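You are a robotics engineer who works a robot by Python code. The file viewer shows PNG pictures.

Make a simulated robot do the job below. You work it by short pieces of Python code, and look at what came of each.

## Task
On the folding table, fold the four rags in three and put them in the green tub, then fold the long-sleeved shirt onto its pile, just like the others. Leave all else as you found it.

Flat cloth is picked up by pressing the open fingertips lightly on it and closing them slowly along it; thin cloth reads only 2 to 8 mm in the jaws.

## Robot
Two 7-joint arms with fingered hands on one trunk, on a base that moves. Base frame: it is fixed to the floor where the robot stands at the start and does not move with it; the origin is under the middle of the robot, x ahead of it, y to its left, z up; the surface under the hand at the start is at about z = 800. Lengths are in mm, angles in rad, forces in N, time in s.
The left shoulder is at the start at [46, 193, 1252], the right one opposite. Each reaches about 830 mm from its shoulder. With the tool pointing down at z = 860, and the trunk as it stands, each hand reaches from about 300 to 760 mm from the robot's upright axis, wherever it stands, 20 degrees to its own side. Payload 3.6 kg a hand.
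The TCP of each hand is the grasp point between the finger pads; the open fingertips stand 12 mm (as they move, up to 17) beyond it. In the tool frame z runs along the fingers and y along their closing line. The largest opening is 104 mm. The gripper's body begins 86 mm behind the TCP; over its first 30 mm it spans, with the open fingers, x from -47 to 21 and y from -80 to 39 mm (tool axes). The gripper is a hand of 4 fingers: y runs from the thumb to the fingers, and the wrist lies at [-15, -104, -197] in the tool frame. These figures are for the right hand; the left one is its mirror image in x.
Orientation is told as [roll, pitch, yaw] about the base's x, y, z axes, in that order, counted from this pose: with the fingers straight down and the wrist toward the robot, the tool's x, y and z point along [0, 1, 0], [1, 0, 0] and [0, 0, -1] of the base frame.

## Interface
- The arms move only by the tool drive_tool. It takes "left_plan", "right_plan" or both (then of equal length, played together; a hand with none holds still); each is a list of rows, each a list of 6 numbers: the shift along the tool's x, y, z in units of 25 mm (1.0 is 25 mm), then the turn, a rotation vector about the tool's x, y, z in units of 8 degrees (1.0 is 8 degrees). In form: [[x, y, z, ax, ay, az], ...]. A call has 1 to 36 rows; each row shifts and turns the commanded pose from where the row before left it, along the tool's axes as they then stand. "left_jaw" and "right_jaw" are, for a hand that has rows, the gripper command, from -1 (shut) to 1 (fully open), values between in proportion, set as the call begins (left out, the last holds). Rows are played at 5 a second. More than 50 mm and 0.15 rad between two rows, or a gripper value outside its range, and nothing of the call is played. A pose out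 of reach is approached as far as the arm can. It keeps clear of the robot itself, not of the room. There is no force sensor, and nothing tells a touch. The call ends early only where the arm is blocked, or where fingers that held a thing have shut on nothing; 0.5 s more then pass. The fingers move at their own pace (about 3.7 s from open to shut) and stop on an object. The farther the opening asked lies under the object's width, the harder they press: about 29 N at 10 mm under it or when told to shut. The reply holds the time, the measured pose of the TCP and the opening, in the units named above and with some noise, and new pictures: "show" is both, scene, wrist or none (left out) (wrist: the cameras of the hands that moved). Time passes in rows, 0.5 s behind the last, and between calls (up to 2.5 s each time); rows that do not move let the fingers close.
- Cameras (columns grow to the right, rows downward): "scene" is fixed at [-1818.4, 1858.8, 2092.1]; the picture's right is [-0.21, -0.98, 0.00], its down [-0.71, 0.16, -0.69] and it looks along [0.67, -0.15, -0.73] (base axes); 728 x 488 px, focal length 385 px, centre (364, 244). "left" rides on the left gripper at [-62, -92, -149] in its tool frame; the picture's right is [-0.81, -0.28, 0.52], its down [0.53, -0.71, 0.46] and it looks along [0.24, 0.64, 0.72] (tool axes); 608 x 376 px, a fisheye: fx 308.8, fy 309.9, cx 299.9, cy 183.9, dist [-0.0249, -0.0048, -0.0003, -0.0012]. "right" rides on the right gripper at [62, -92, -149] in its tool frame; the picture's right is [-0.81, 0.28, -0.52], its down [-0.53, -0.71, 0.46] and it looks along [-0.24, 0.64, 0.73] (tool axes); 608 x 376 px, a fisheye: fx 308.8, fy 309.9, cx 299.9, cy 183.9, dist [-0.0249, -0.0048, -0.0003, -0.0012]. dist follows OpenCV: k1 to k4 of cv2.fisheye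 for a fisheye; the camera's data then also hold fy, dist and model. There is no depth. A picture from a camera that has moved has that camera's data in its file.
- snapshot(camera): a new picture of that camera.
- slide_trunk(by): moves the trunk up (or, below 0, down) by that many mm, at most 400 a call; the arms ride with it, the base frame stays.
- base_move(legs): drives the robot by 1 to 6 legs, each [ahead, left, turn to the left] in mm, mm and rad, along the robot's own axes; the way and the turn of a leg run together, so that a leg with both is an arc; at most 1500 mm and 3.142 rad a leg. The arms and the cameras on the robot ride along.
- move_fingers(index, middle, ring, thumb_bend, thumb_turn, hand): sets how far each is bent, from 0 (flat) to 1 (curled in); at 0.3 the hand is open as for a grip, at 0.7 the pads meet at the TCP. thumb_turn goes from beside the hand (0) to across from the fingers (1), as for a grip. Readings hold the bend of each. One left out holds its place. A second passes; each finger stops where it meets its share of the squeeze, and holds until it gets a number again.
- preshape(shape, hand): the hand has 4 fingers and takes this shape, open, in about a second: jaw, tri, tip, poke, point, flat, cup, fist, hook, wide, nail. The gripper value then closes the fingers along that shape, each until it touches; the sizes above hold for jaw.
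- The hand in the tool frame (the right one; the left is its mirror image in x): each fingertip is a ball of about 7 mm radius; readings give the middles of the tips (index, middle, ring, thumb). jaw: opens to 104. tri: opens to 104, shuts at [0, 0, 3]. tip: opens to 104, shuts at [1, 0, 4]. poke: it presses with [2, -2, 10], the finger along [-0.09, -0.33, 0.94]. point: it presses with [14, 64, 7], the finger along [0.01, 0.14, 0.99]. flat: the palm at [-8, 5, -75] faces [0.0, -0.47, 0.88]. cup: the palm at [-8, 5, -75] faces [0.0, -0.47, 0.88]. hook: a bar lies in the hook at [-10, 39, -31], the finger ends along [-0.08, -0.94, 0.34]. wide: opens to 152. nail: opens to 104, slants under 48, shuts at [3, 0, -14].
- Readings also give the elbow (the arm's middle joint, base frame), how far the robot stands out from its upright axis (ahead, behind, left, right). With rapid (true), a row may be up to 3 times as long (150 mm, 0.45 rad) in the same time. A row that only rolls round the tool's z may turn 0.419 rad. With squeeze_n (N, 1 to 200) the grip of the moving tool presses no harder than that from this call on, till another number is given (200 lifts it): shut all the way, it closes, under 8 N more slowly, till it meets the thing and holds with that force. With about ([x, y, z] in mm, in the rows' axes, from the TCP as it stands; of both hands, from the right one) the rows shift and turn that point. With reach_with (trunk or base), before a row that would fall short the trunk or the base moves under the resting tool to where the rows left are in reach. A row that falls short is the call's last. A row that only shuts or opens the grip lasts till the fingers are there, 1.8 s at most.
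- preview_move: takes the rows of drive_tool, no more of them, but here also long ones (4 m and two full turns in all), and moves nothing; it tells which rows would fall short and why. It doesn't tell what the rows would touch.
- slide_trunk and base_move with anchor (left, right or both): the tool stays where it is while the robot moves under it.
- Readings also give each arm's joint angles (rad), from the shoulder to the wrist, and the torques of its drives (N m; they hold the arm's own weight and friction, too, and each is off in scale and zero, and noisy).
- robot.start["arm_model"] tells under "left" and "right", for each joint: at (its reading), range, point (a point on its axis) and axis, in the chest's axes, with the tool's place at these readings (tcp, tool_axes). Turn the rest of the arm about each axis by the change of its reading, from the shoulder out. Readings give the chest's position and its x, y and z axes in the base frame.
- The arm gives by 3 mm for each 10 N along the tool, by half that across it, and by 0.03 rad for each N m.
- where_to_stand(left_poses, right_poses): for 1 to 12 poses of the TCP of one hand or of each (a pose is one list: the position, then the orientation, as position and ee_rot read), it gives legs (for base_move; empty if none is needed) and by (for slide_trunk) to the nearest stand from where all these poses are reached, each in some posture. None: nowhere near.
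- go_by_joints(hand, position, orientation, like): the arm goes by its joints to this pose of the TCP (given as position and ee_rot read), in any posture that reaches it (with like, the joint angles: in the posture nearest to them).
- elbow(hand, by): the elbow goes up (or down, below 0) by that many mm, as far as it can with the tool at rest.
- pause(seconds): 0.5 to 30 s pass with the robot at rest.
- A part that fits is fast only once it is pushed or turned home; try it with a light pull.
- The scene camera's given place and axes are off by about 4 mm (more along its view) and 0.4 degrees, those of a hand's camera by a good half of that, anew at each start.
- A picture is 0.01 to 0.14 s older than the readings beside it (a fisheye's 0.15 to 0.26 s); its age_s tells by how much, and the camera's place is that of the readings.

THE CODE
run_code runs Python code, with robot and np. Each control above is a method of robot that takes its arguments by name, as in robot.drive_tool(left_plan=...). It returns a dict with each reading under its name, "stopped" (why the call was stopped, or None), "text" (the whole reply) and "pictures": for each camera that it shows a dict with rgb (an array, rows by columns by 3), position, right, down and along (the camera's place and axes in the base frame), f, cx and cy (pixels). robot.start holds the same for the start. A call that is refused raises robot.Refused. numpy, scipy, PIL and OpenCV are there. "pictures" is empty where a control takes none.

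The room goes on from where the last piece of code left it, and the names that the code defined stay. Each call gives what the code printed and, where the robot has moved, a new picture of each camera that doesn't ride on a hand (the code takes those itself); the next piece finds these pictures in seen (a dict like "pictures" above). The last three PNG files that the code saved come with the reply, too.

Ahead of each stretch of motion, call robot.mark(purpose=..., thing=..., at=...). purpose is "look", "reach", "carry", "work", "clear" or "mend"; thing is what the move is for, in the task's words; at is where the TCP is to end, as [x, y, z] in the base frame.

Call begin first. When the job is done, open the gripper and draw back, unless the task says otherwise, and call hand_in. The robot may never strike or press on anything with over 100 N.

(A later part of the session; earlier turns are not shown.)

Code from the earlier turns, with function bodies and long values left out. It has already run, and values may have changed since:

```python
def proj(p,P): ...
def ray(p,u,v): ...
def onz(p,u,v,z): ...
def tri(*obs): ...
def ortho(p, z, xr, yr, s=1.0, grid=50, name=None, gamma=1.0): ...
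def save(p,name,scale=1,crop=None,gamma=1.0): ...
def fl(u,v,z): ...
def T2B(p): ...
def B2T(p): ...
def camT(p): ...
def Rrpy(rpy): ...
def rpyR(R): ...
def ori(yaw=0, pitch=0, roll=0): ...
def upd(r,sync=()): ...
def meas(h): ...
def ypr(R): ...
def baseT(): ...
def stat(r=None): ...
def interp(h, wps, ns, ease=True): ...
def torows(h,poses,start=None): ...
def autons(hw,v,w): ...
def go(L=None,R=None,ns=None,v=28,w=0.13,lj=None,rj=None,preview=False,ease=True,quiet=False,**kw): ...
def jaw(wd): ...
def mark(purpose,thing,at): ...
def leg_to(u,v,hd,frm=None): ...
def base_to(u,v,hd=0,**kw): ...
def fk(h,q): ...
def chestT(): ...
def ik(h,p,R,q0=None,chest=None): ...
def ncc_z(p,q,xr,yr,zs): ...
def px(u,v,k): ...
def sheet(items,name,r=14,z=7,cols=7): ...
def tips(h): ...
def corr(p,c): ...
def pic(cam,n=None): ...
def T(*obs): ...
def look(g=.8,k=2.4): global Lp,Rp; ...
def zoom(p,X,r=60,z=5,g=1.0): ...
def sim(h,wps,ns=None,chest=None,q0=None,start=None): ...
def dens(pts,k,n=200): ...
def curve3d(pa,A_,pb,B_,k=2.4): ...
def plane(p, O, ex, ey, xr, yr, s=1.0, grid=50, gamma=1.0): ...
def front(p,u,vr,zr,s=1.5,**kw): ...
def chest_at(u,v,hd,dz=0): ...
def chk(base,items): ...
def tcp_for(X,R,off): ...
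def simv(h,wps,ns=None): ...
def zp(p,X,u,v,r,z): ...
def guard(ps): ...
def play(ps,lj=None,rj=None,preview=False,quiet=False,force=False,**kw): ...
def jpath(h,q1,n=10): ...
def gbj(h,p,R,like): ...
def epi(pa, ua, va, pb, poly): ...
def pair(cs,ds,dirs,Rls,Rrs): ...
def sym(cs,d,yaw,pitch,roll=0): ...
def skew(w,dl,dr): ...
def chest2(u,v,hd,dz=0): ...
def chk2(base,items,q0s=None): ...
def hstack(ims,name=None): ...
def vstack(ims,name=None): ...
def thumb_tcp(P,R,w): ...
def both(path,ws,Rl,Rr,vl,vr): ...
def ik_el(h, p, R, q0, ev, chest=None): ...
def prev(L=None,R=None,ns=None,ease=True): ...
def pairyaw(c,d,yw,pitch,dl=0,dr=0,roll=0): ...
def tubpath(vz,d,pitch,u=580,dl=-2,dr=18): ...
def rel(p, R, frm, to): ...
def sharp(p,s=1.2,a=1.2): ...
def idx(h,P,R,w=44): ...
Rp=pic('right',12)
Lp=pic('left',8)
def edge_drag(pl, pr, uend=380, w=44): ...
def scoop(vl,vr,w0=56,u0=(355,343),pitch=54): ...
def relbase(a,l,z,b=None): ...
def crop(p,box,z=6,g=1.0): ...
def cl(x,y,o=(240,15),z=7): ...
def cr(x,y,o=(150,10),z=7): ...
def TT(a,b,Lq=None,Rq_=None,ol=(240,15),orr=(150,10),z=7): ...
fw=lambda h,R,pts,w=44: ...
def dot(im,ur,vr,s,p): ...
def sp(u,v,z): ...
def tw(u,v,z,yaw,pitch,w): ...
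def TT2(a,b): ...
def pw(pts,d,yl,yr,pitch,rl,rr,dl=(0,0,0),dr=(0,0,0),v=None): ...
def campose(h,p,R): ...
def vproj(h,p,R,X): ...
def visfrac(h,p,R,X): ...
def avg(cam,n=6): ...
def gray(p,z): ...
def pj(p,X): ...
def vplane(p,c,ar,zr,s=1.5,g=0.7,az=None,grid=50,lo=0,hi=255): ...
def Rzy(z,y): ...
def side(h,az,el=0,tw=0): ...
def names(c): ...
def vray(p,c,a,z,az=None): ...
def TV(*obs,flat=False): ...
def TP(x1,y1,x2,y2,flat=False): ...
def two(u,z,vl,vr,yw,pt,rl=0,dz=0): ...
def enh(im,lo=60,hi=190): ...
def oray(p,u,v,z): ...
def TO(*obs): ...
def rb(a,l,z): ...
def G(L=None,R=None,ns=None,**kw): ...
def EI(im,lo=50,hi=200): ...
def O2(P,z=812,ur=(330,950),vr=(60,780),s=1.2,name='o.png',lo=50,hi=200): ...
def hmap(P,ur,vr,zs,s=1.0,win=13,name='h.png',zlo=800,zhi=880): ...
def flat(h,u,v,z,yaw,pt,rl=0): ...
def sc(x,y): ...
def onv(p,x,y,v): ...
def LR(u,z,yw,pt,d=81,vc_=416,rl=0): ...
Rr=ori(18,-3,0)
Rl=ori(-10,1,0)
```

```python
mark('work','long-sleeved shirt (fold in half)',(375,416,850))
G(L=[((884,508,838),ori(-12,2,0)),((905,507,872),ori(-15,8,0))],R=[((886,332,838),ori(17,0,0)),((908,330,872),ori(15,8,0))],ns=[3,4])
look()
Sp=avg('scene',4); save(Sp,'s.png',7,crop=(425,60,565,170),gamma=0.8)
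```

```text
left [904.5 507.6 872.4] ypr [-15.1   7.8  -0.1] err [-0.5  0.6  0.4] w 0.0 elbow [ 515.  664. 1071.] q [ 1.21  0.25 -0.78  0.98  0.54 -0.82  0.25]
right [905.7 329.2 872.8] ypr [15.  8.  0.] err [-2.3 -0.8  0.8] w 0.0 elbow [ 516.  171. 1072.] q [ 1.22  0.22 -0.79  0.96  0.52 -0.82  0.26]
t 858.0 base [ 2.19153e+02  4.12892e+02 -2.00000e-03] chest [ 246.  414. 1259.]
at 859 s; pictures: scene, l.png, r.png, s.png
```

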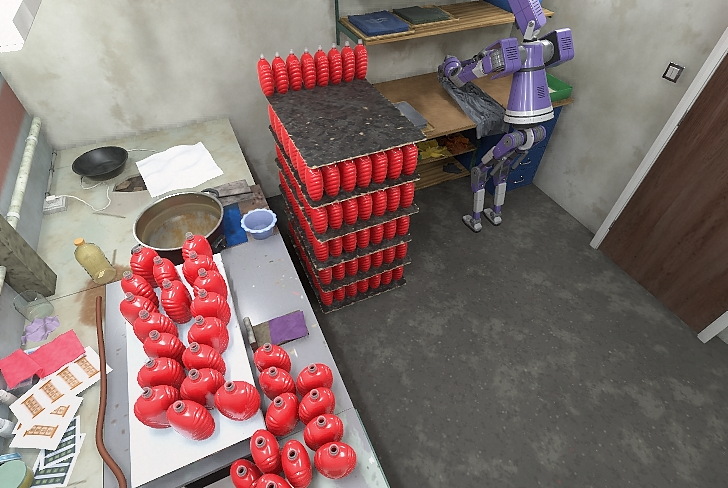

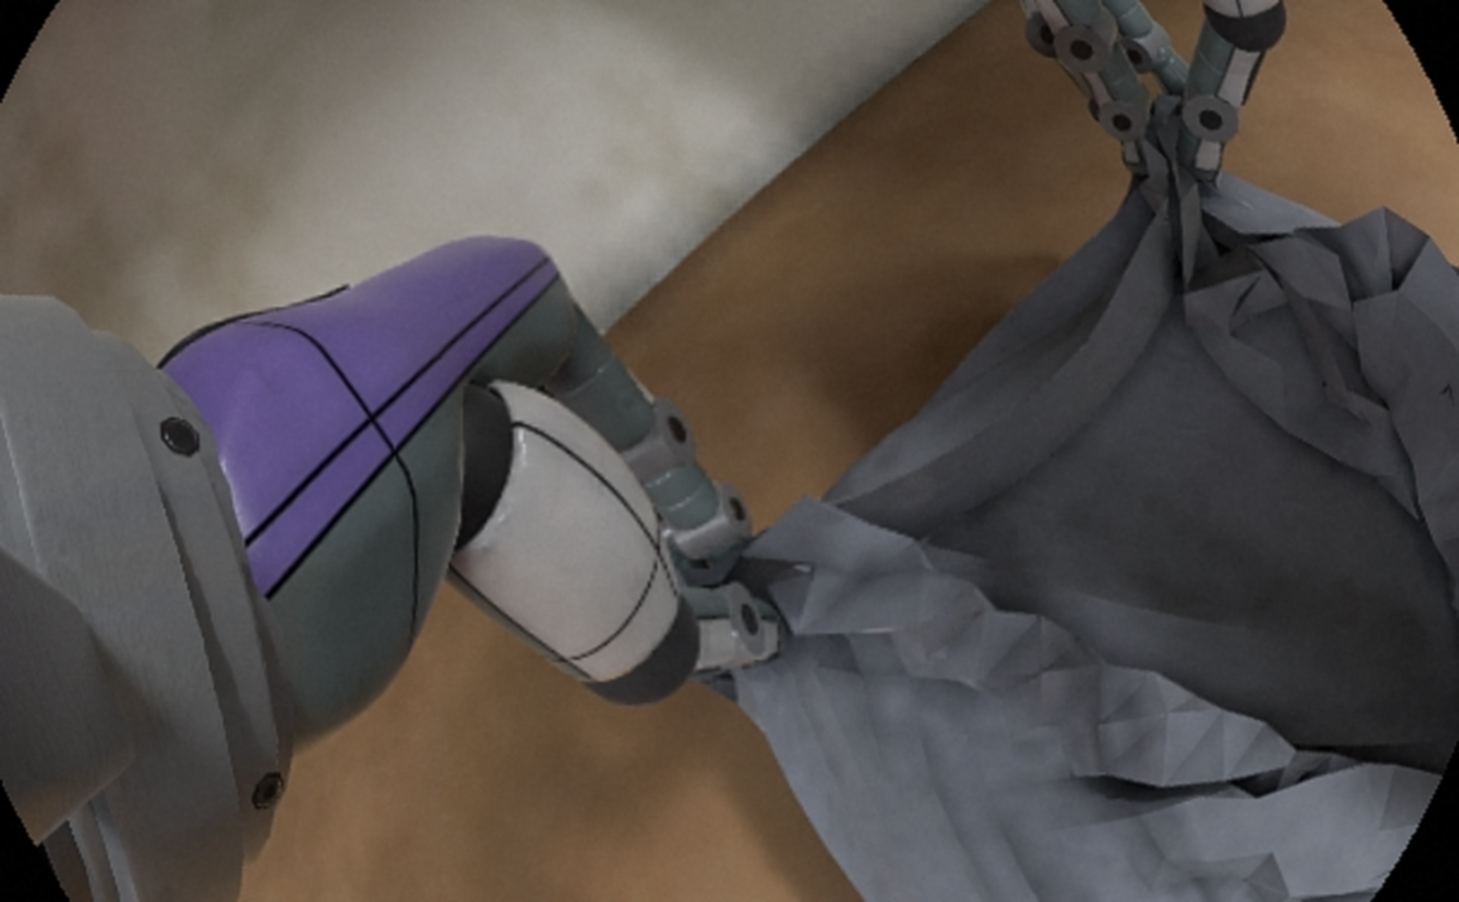

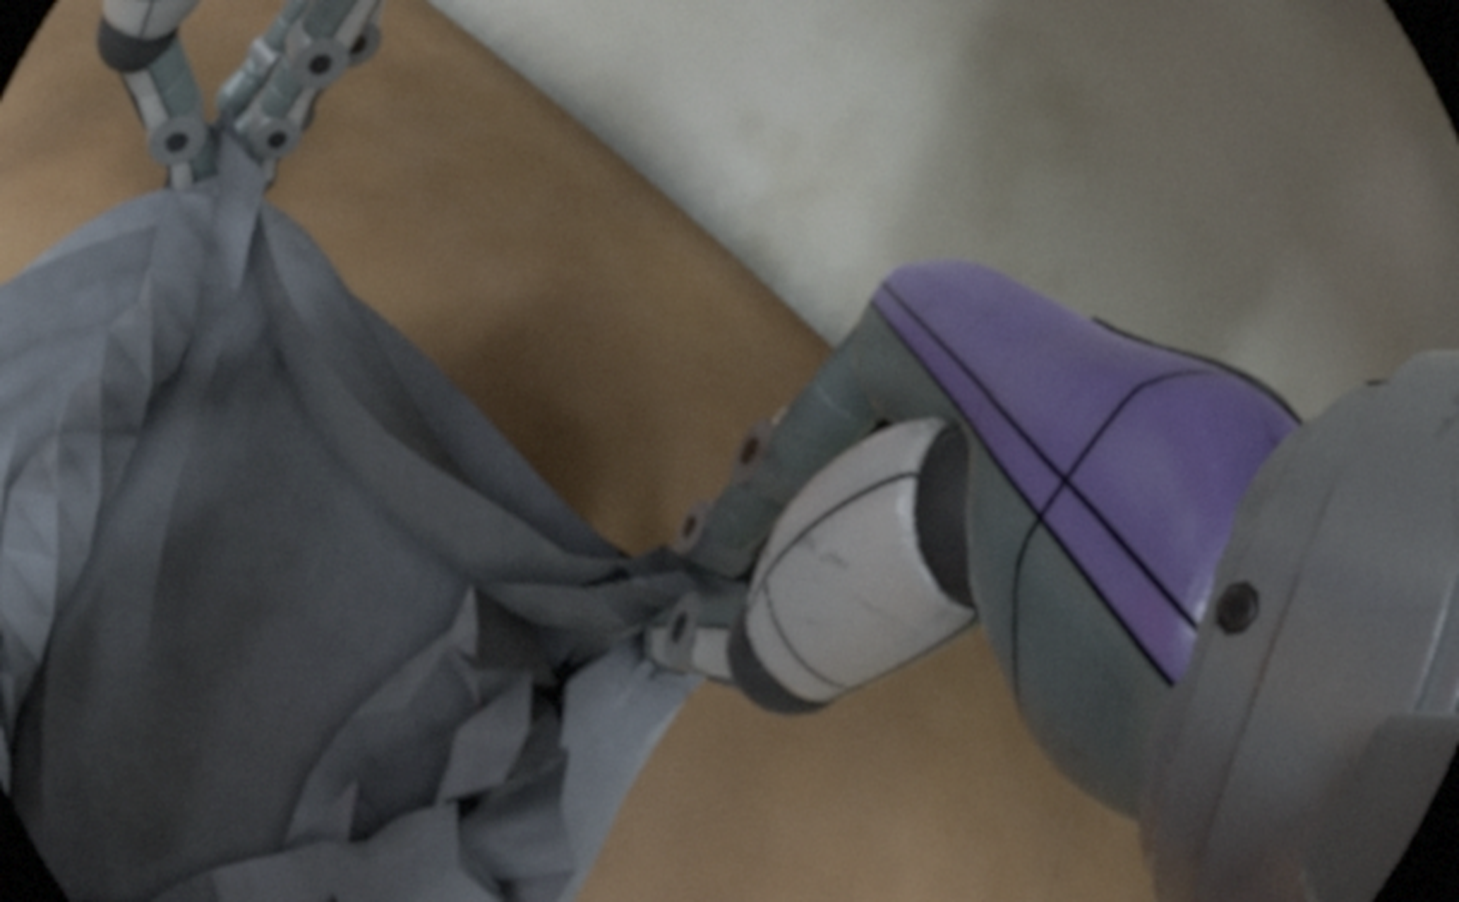

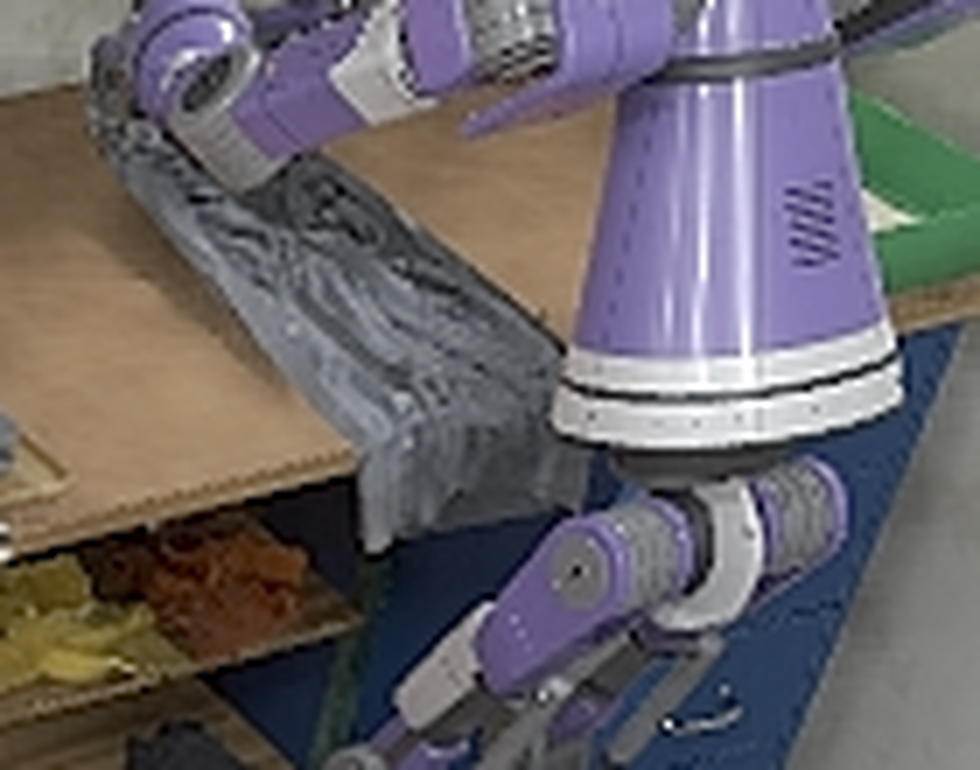

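```python
def hemview(name='v.png',u=372):
    Sp=avg('scene',6)
    EI(vplane(Sp,(u,416),(-220,220),(620,900),3.2,0.7,az=0),30,220).save(name); return Sp
Sp=hemview()
```

```text
at 859 s; pictures: v.png
```

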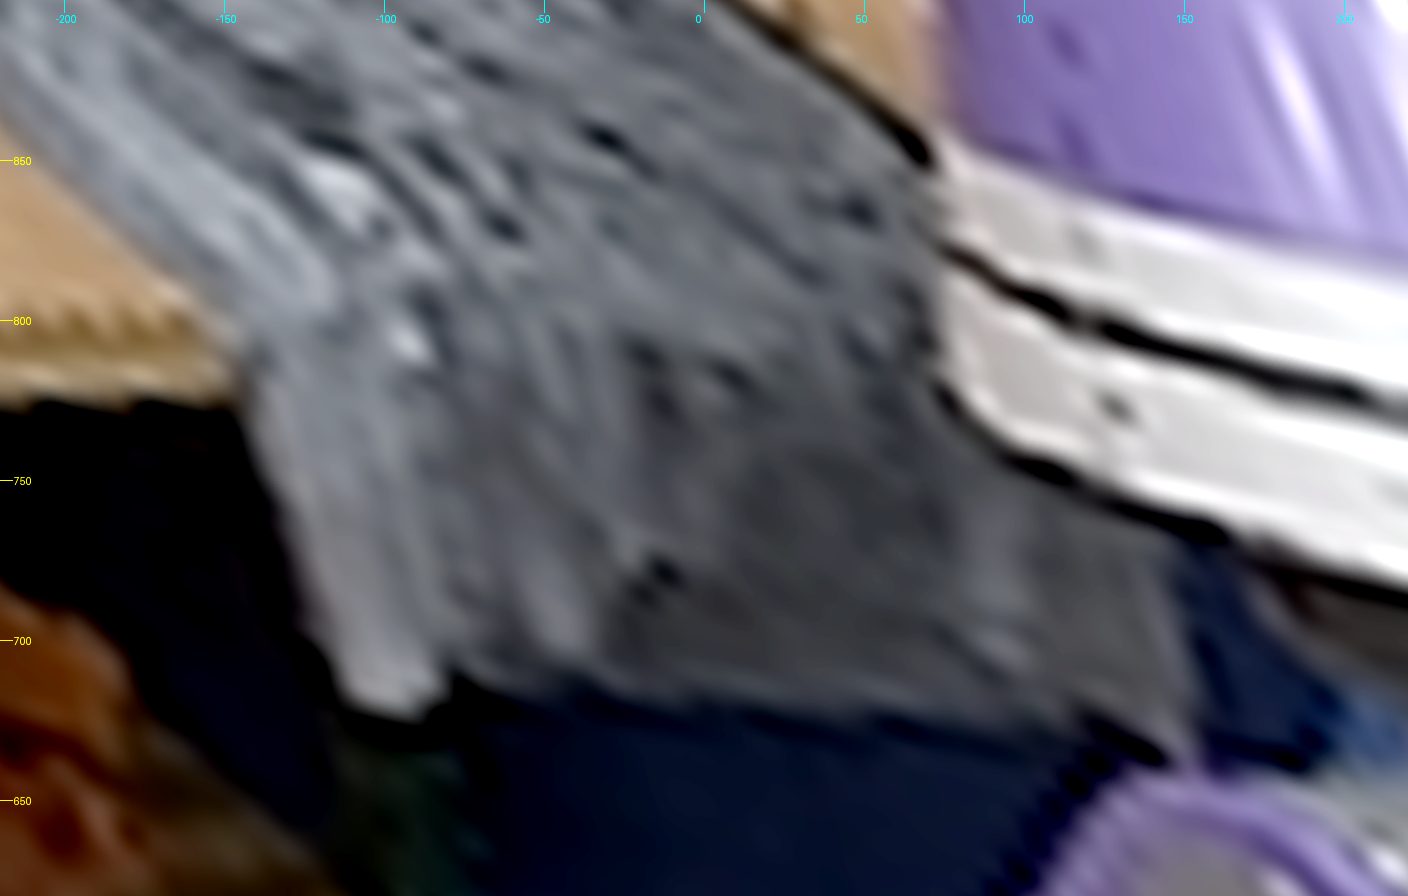

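```python
G(L=[((940,506,895),ori(-15,14,0)),((975,506,925),ori(-15,20,0))],R=[((943,329,895),ori(15,14,0)),((978,329,925),ori(15,20,0))],ns=[4,4])
look()
Sp=hemview()
```

```text
left [974.9 506.1 925.8] ypr [-15.1  19.9   0.1] err [-0.1  0.1  0.8] w 0.0 elbow [ 541.  637. 1106.] q [ 1.35  0.16 -0.75  0.71  0.6  -0.55  0.12]
right [976.8 328.7 925.2] ypr [15.2 19.8  0. ] err [-1.2 -0.3  0.2] w 0.0 elbow [ 543.  199. 1110.] q [ 1.37  0.13 -0.75  0.66  0.6  -0.54  0.1 ]
t 861.3 base [ 2.19153e+02  4.12892e+02 -2.00000e-03] chest [ 246.  414. 1259.]
at 862 s; pictures: scene, l.png, r.png, v.png
```

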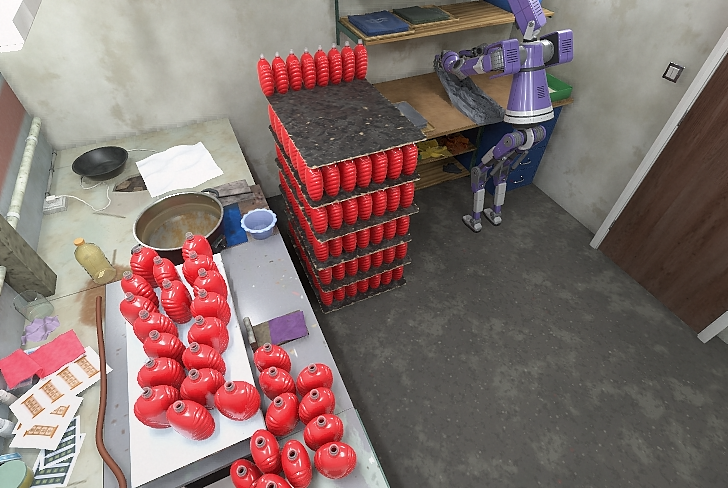

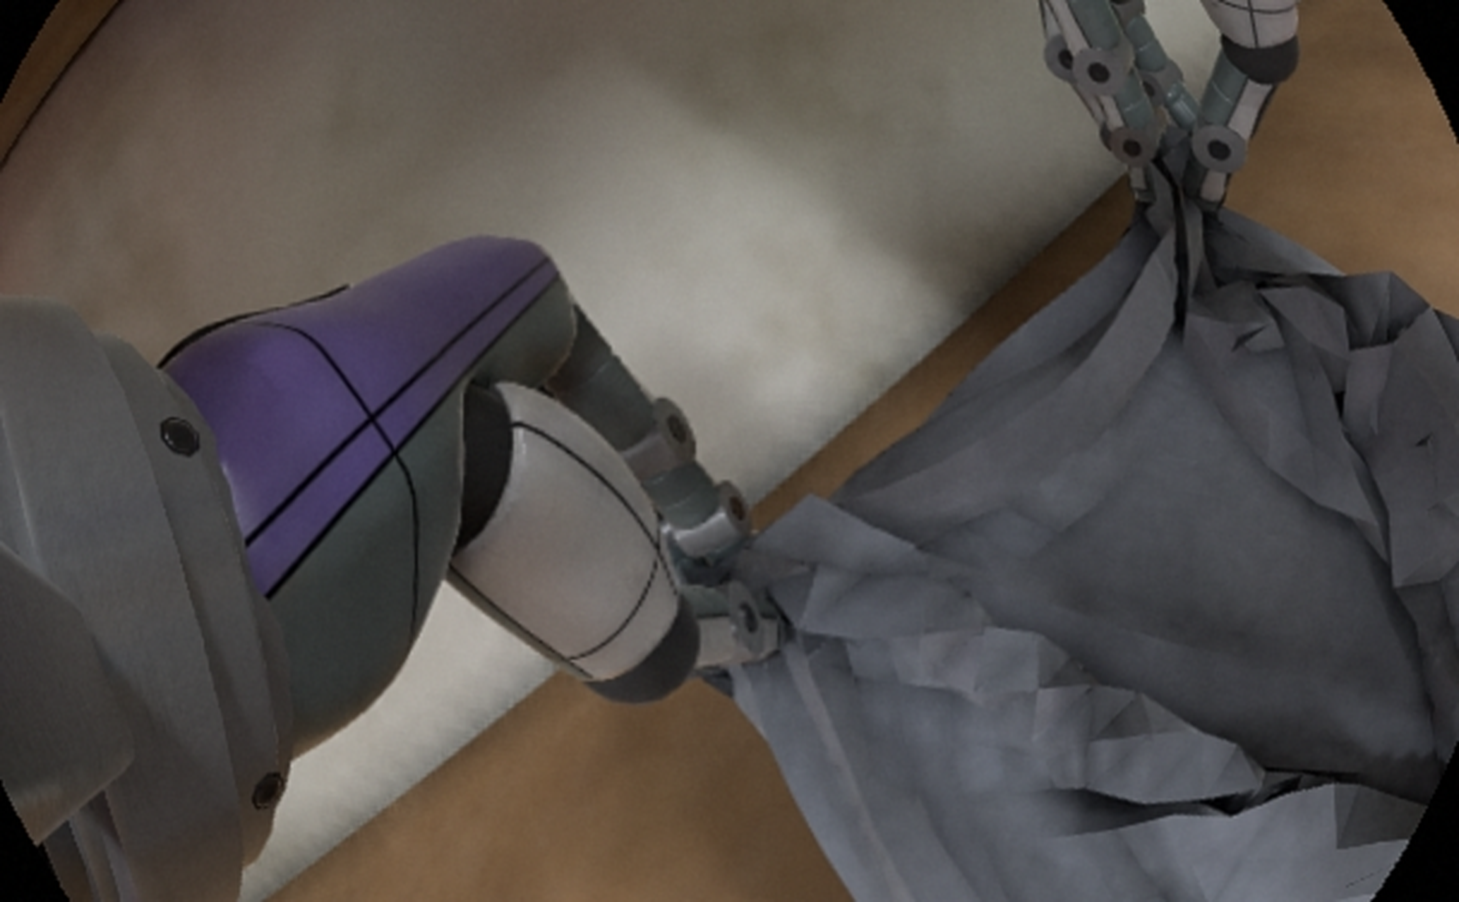

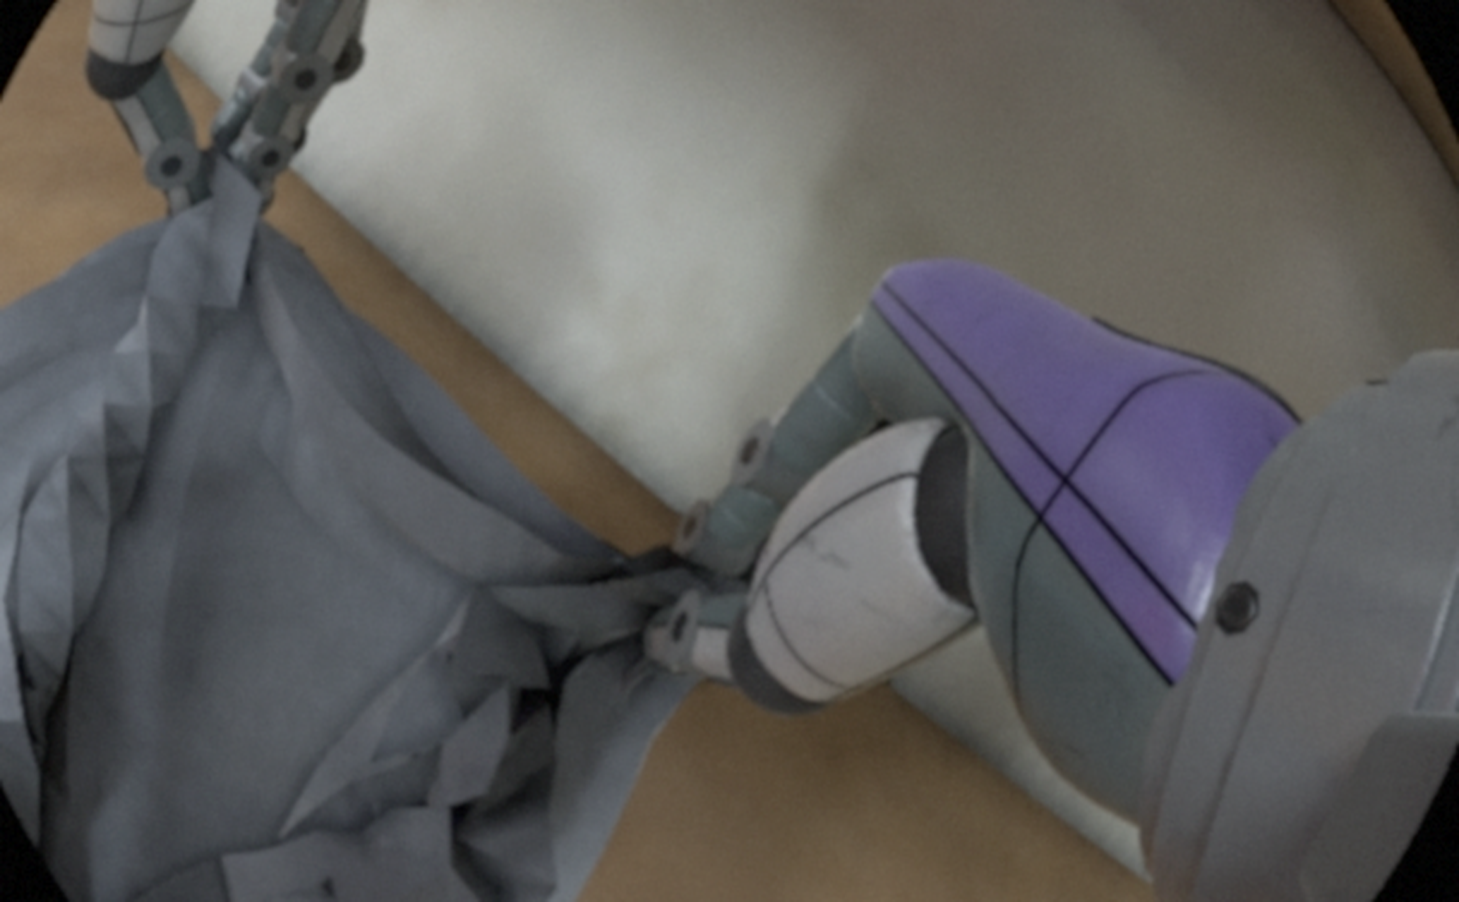

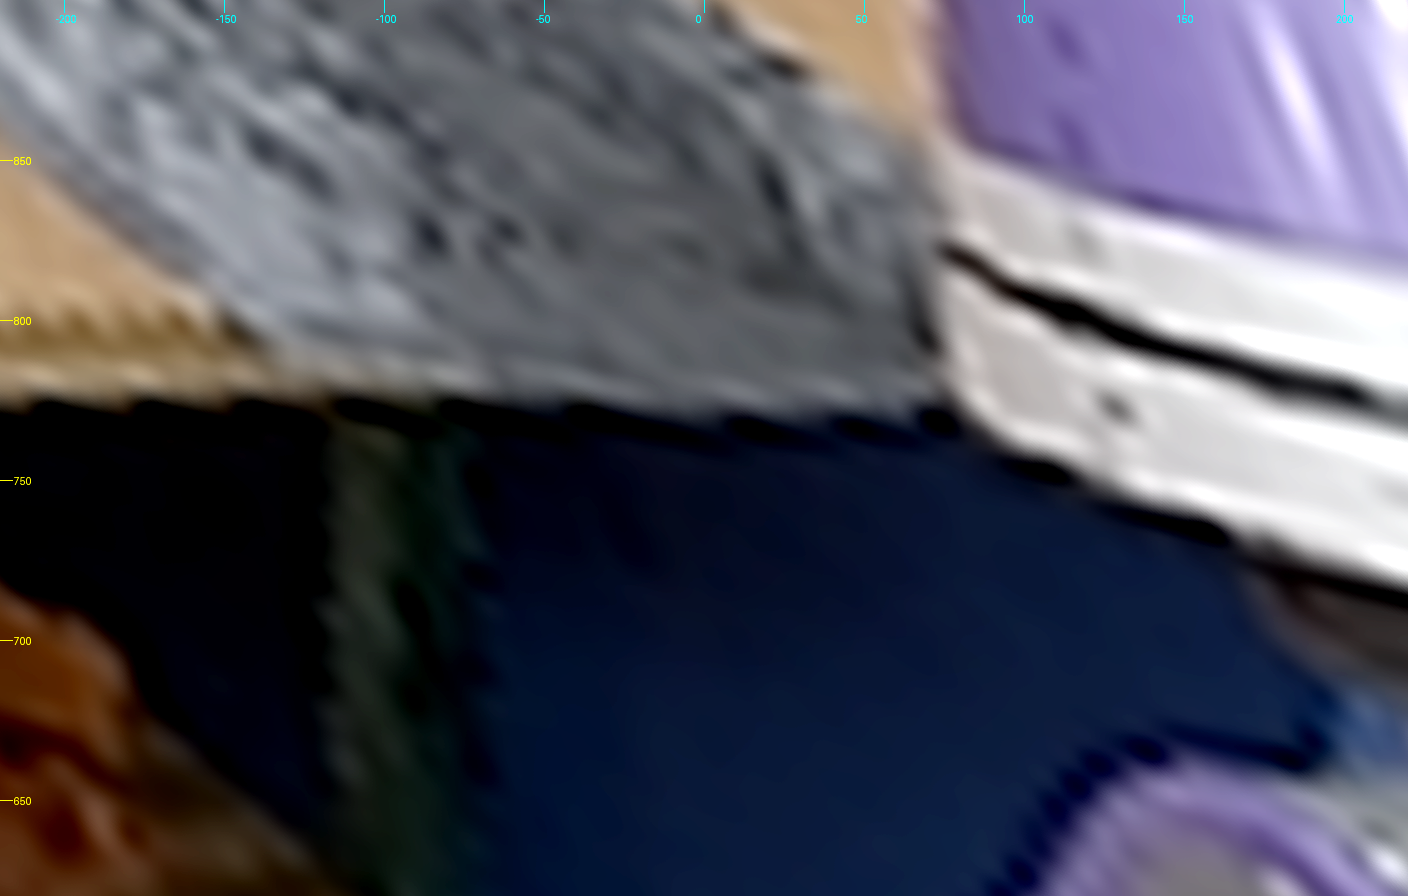

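```python
def HH(u,z,pt,yw=15,du=3): return ((u,506,z),ori(-yw,pt,0)),((u+du,329,z),ori(yw,pt,0))
w=[HH(945,970,24),HH(895,1025,28),HH(830,1065,32)]
G(L=[x[0] for x in w],R=[x[1] for x in w],ns=[3,3,4])
base_to(-80,413,0)
look()
Sp=avg('scene',4); save(Sp,'s.png',7,crop=(425,40,585,170),gamma=0.8)
```

```text
left [ 829.1  506.3 1065.4] ypr [-15.   32.   -0.1] err [-0.9  0.3  0.4] w 0.0 elbow [ 457.  745. 1045.] q [ 1.    0.51 -0.6   1.93  0.27 -1.05  0.56]
right [ 831.9  328.  1065. ] ypr [14.9 31.8  0.1] err [-1.1 -1.  -0. ] w 0.0 elbow [ 460.   91. 1045.] q [ 1.01  0.48 -0.61  1.91  0.26 -1.06  0.55]
t 864.5 base [ 2.19153e+02  4.12892e+02 -2.00000e-03] chest [ 246.  414. 1259.]
left [ 522.9  510.8 1065.8] ypr [-14.6  32.   -0.1] err [0. 0. 0.] w 0.0 elbow [ 149.  746. 1046.] q [ 1.    0.51 -0.6   1.93  0.28 -1.05  0.56]
right [ 526.5  332.9 1065.3] ypr [15.4 31.9  0.1] err [0. 0. 0.] w 0.0 elbow [ 157.   92. 1045.] q [ 1.01  0.48 -0.61  1.91  0.26 -1.06  0.55]
t 866.9 base [-8.28850e+01  4.12399e+02  9.00000e-03] chest [ -60.  414. 1259.]
at 868 s; pictures: scene, l.png, r.png, s.png
```

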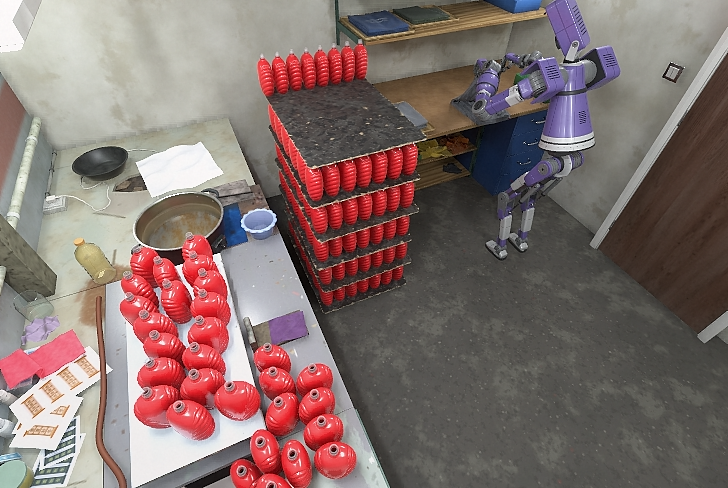

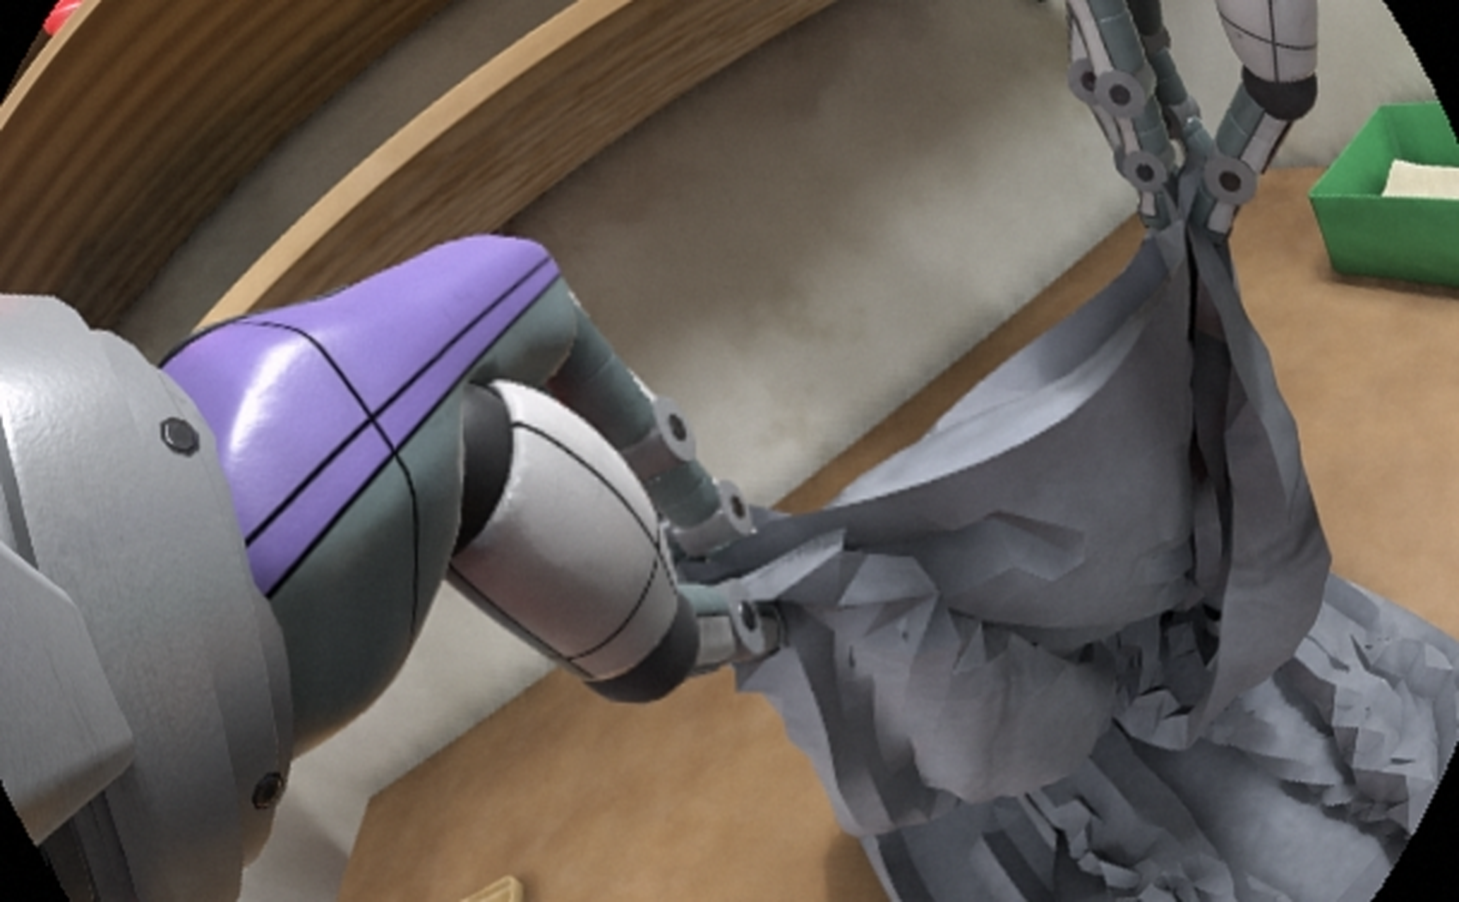

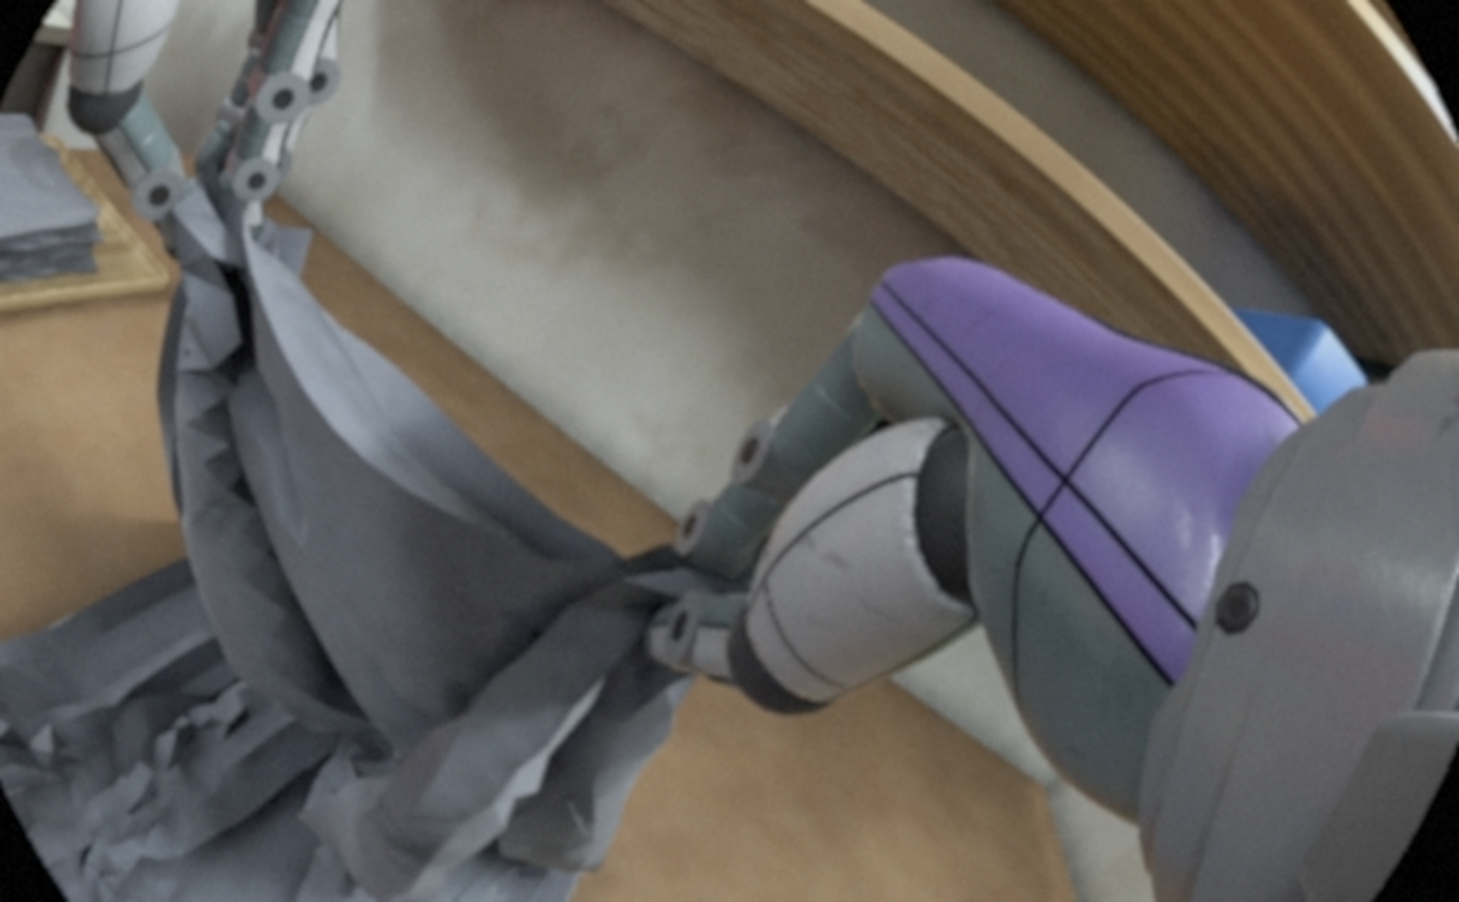

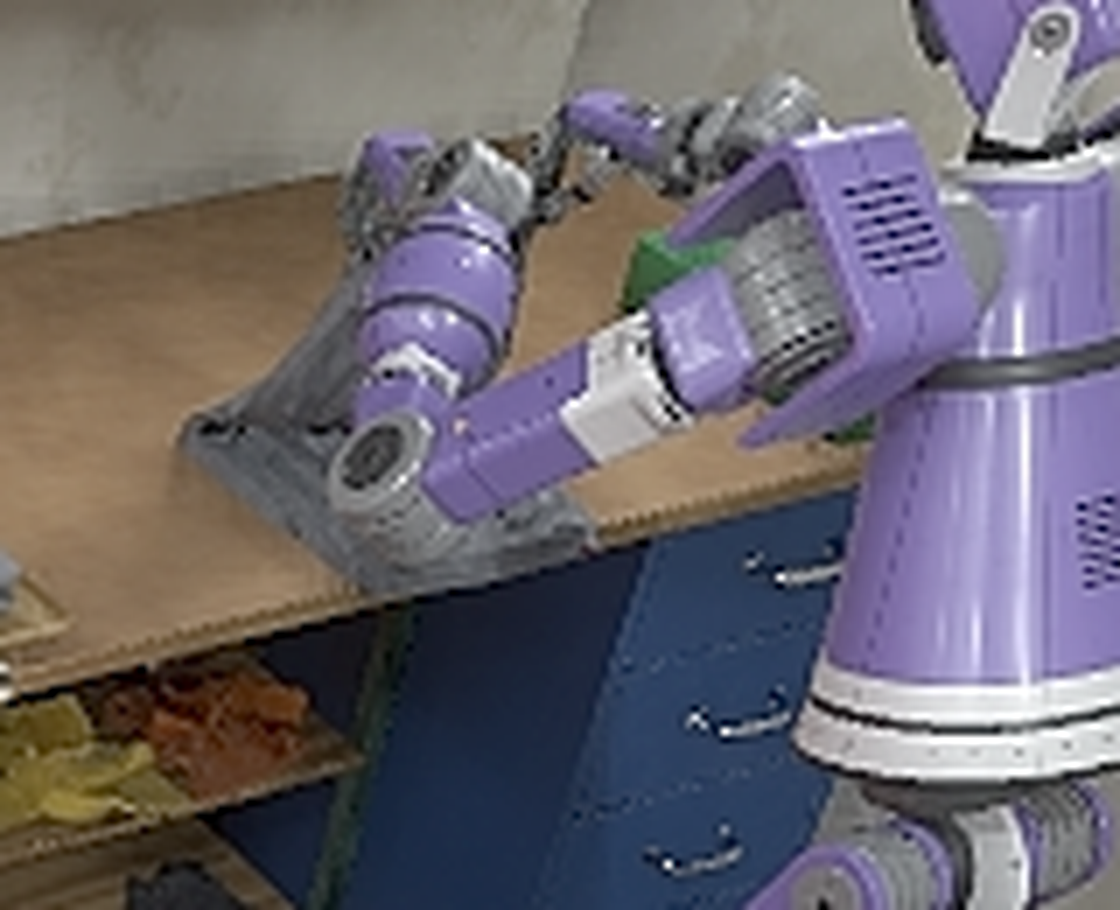

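```python
print(onz(Sp,425+190/7,40+438/7,815))
w=[HH(465,1015,38),HH(415,955,44),HH(385,895,48)]
G(L=[x[0] for x in w],R=[x[1] for x in w],ns=[3,3,4])
look()
O2((Lp,Rp),808,(300,520),(220,620),2.2,lo=20,hi=190)
```

```text
[653.11965784 569.65593574 815.        ]
left [385.1 505.8 895.1] ypr [-15.3  47.9   0.3] err [ 0.1 -0.2  0.1] w 0.0 elbow [-83. 697. 955.] q [ 0.11  0.33 -0.36  1.99 -0.62 -0.25  0.83]
right [388.2 329.3 895. ] ypr [14.8 47.8  0.4] err [ 0.2  0.3 -0. ] w 0.0 elbow [-78. 134. 954.] q [ 0.12  0.32 -0.37  1.99 -0.64 -0.27  0.85]
t 870.9 base [-8.3297e+01  4.1238e+02  9.0000e-03] chest [ -59.  414. 1259.]
at 871 s; pictures: scene, l.png, r.png, o.png
```

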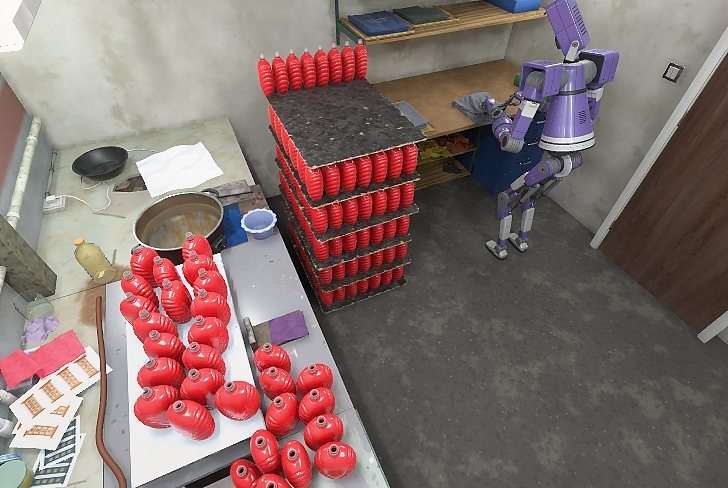

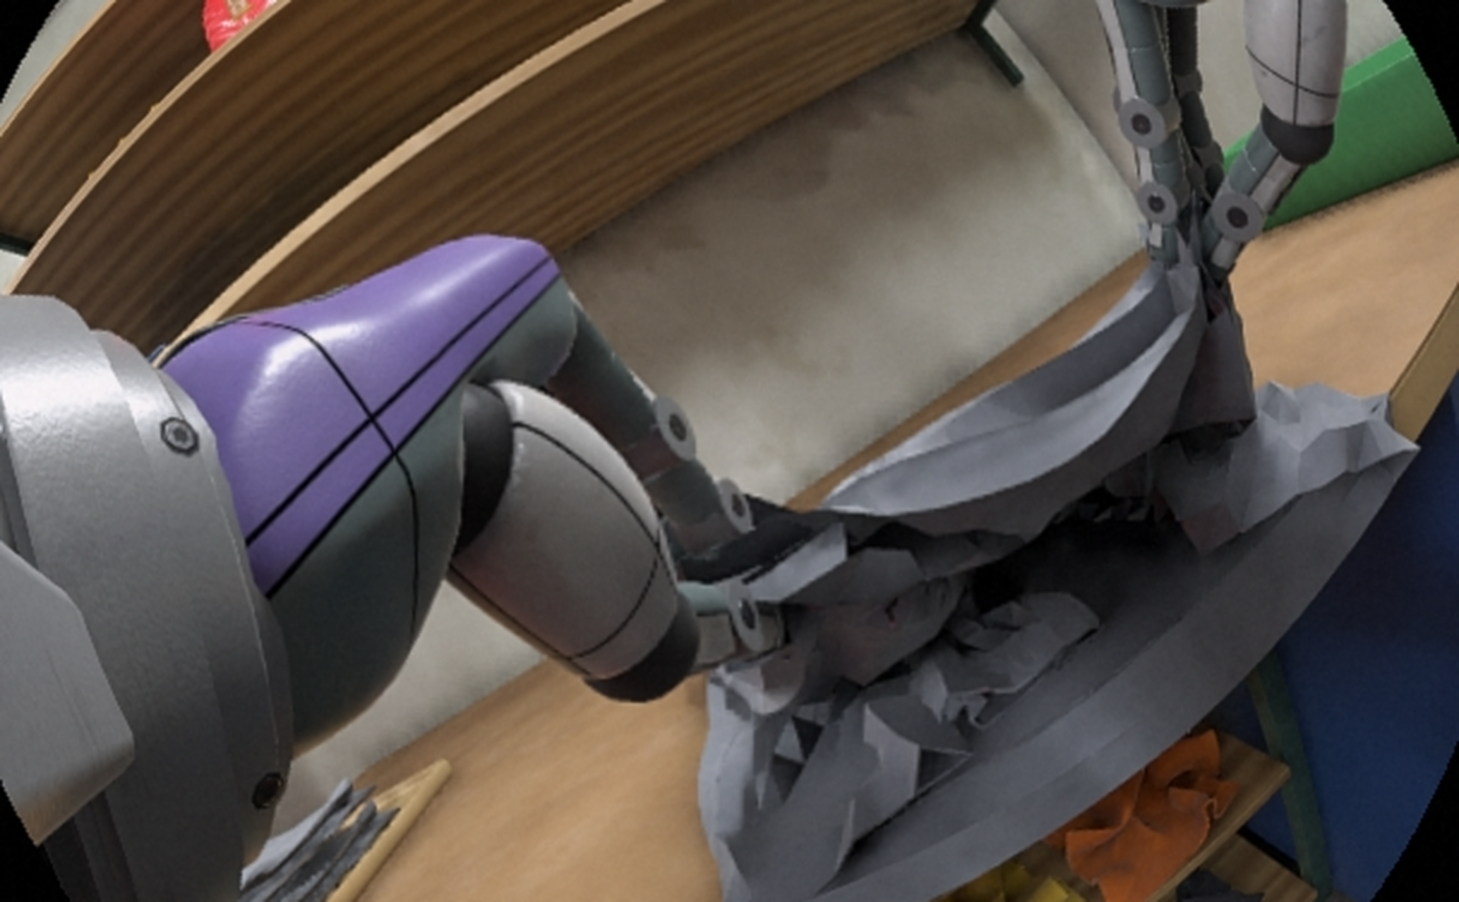

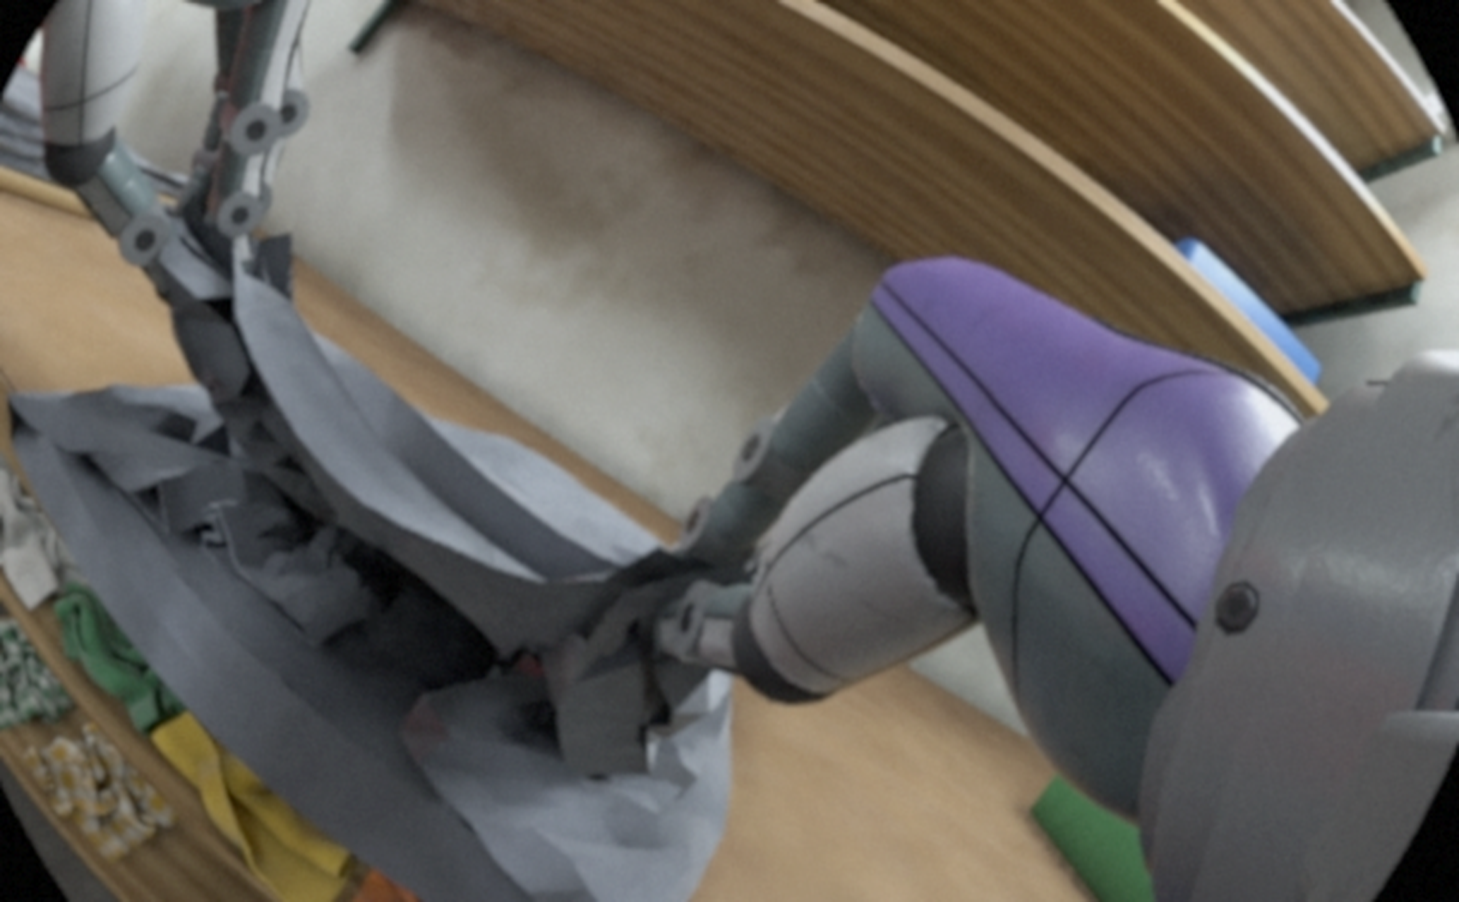

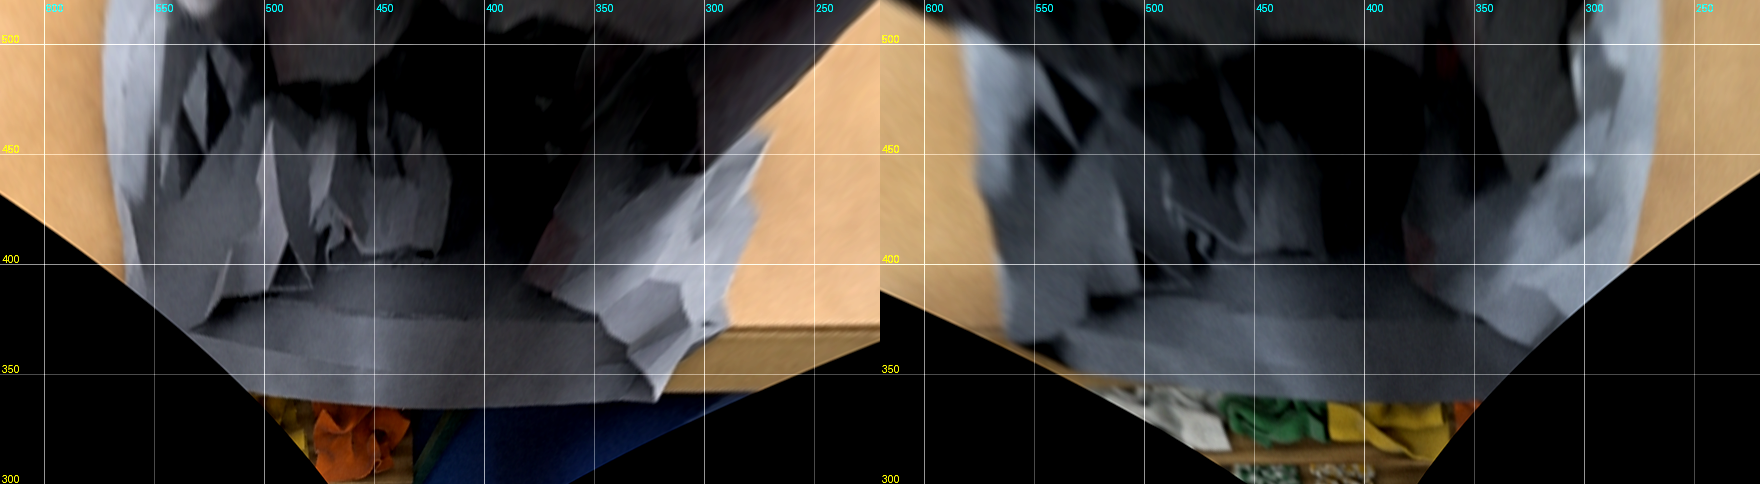

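```python
w=[HH(373,868,50,du=2),HH(368,840,50,du=2)]
G(L=[x[0] for x in w],R=[x[1] for x in w],ns=[2,3],quiet=True)
mark('clear','long-sleeved shirt',(380,620,1010))
w=[HH(369,838,50,du=2)]
G(L=[x[0] for x in w],R=[x[1] for x in w],ns=[6],lj=jaw(36),rj=jaw(36),ease=False,quiet=True)
Lq,Rq=two(400,1030,615,220,28,16,6)
Lw=[((325,516,842),ori(-15,50,0)),((315,560,920),ori(-22,38,2)),Lq]
Rw=[((327,319,842),ori(15,50,0)),((317,275,920),ori(22,38,-2)),Rq]
sim('right',Rw,[3,4,6])
G(L=Lw,R=Rw,ns=[3,4,6])
look(); PT16=(Lp,Rp)
O2((Lp,Rp),830,(300,760),(200,640),2.0,lo=30,hi=200)
```

```text
right maxerr 0.0 q [ 0.84  1.08 -0.54  2.24  0.77 -1.02  0.44] elbow [  61.  -46. 1124.] v range -54.0 205.0 zmin 951.0 wrist [ 301.  169. 1158.]
left [ 399.5  615.2 1030.1] ypr [-27.9  15.8   6.1] err [-0.5  0.2  0.1] w 35.9 elbow [  58.  883. 1141.] q [ 0.92  1.13 -0.64  2.23  0.79 -0.97  0.48]
right [ 400.6  220.  1030.7] ypr [27.9 16.  -5.9] err [0.6 0.  0.7] w 37.3 elbow [  63.  -52. 1138.] q [ 0.91  1.12 -0.63  2.24  0.78 -0.98  0.49]
t 881.4 base [-8.3199e+01  4.1236e+02  9.0000e-03] chest [ -59.  414. 1259.]
at 881 s; pictures: scene, l.png, r.png, o.png
```

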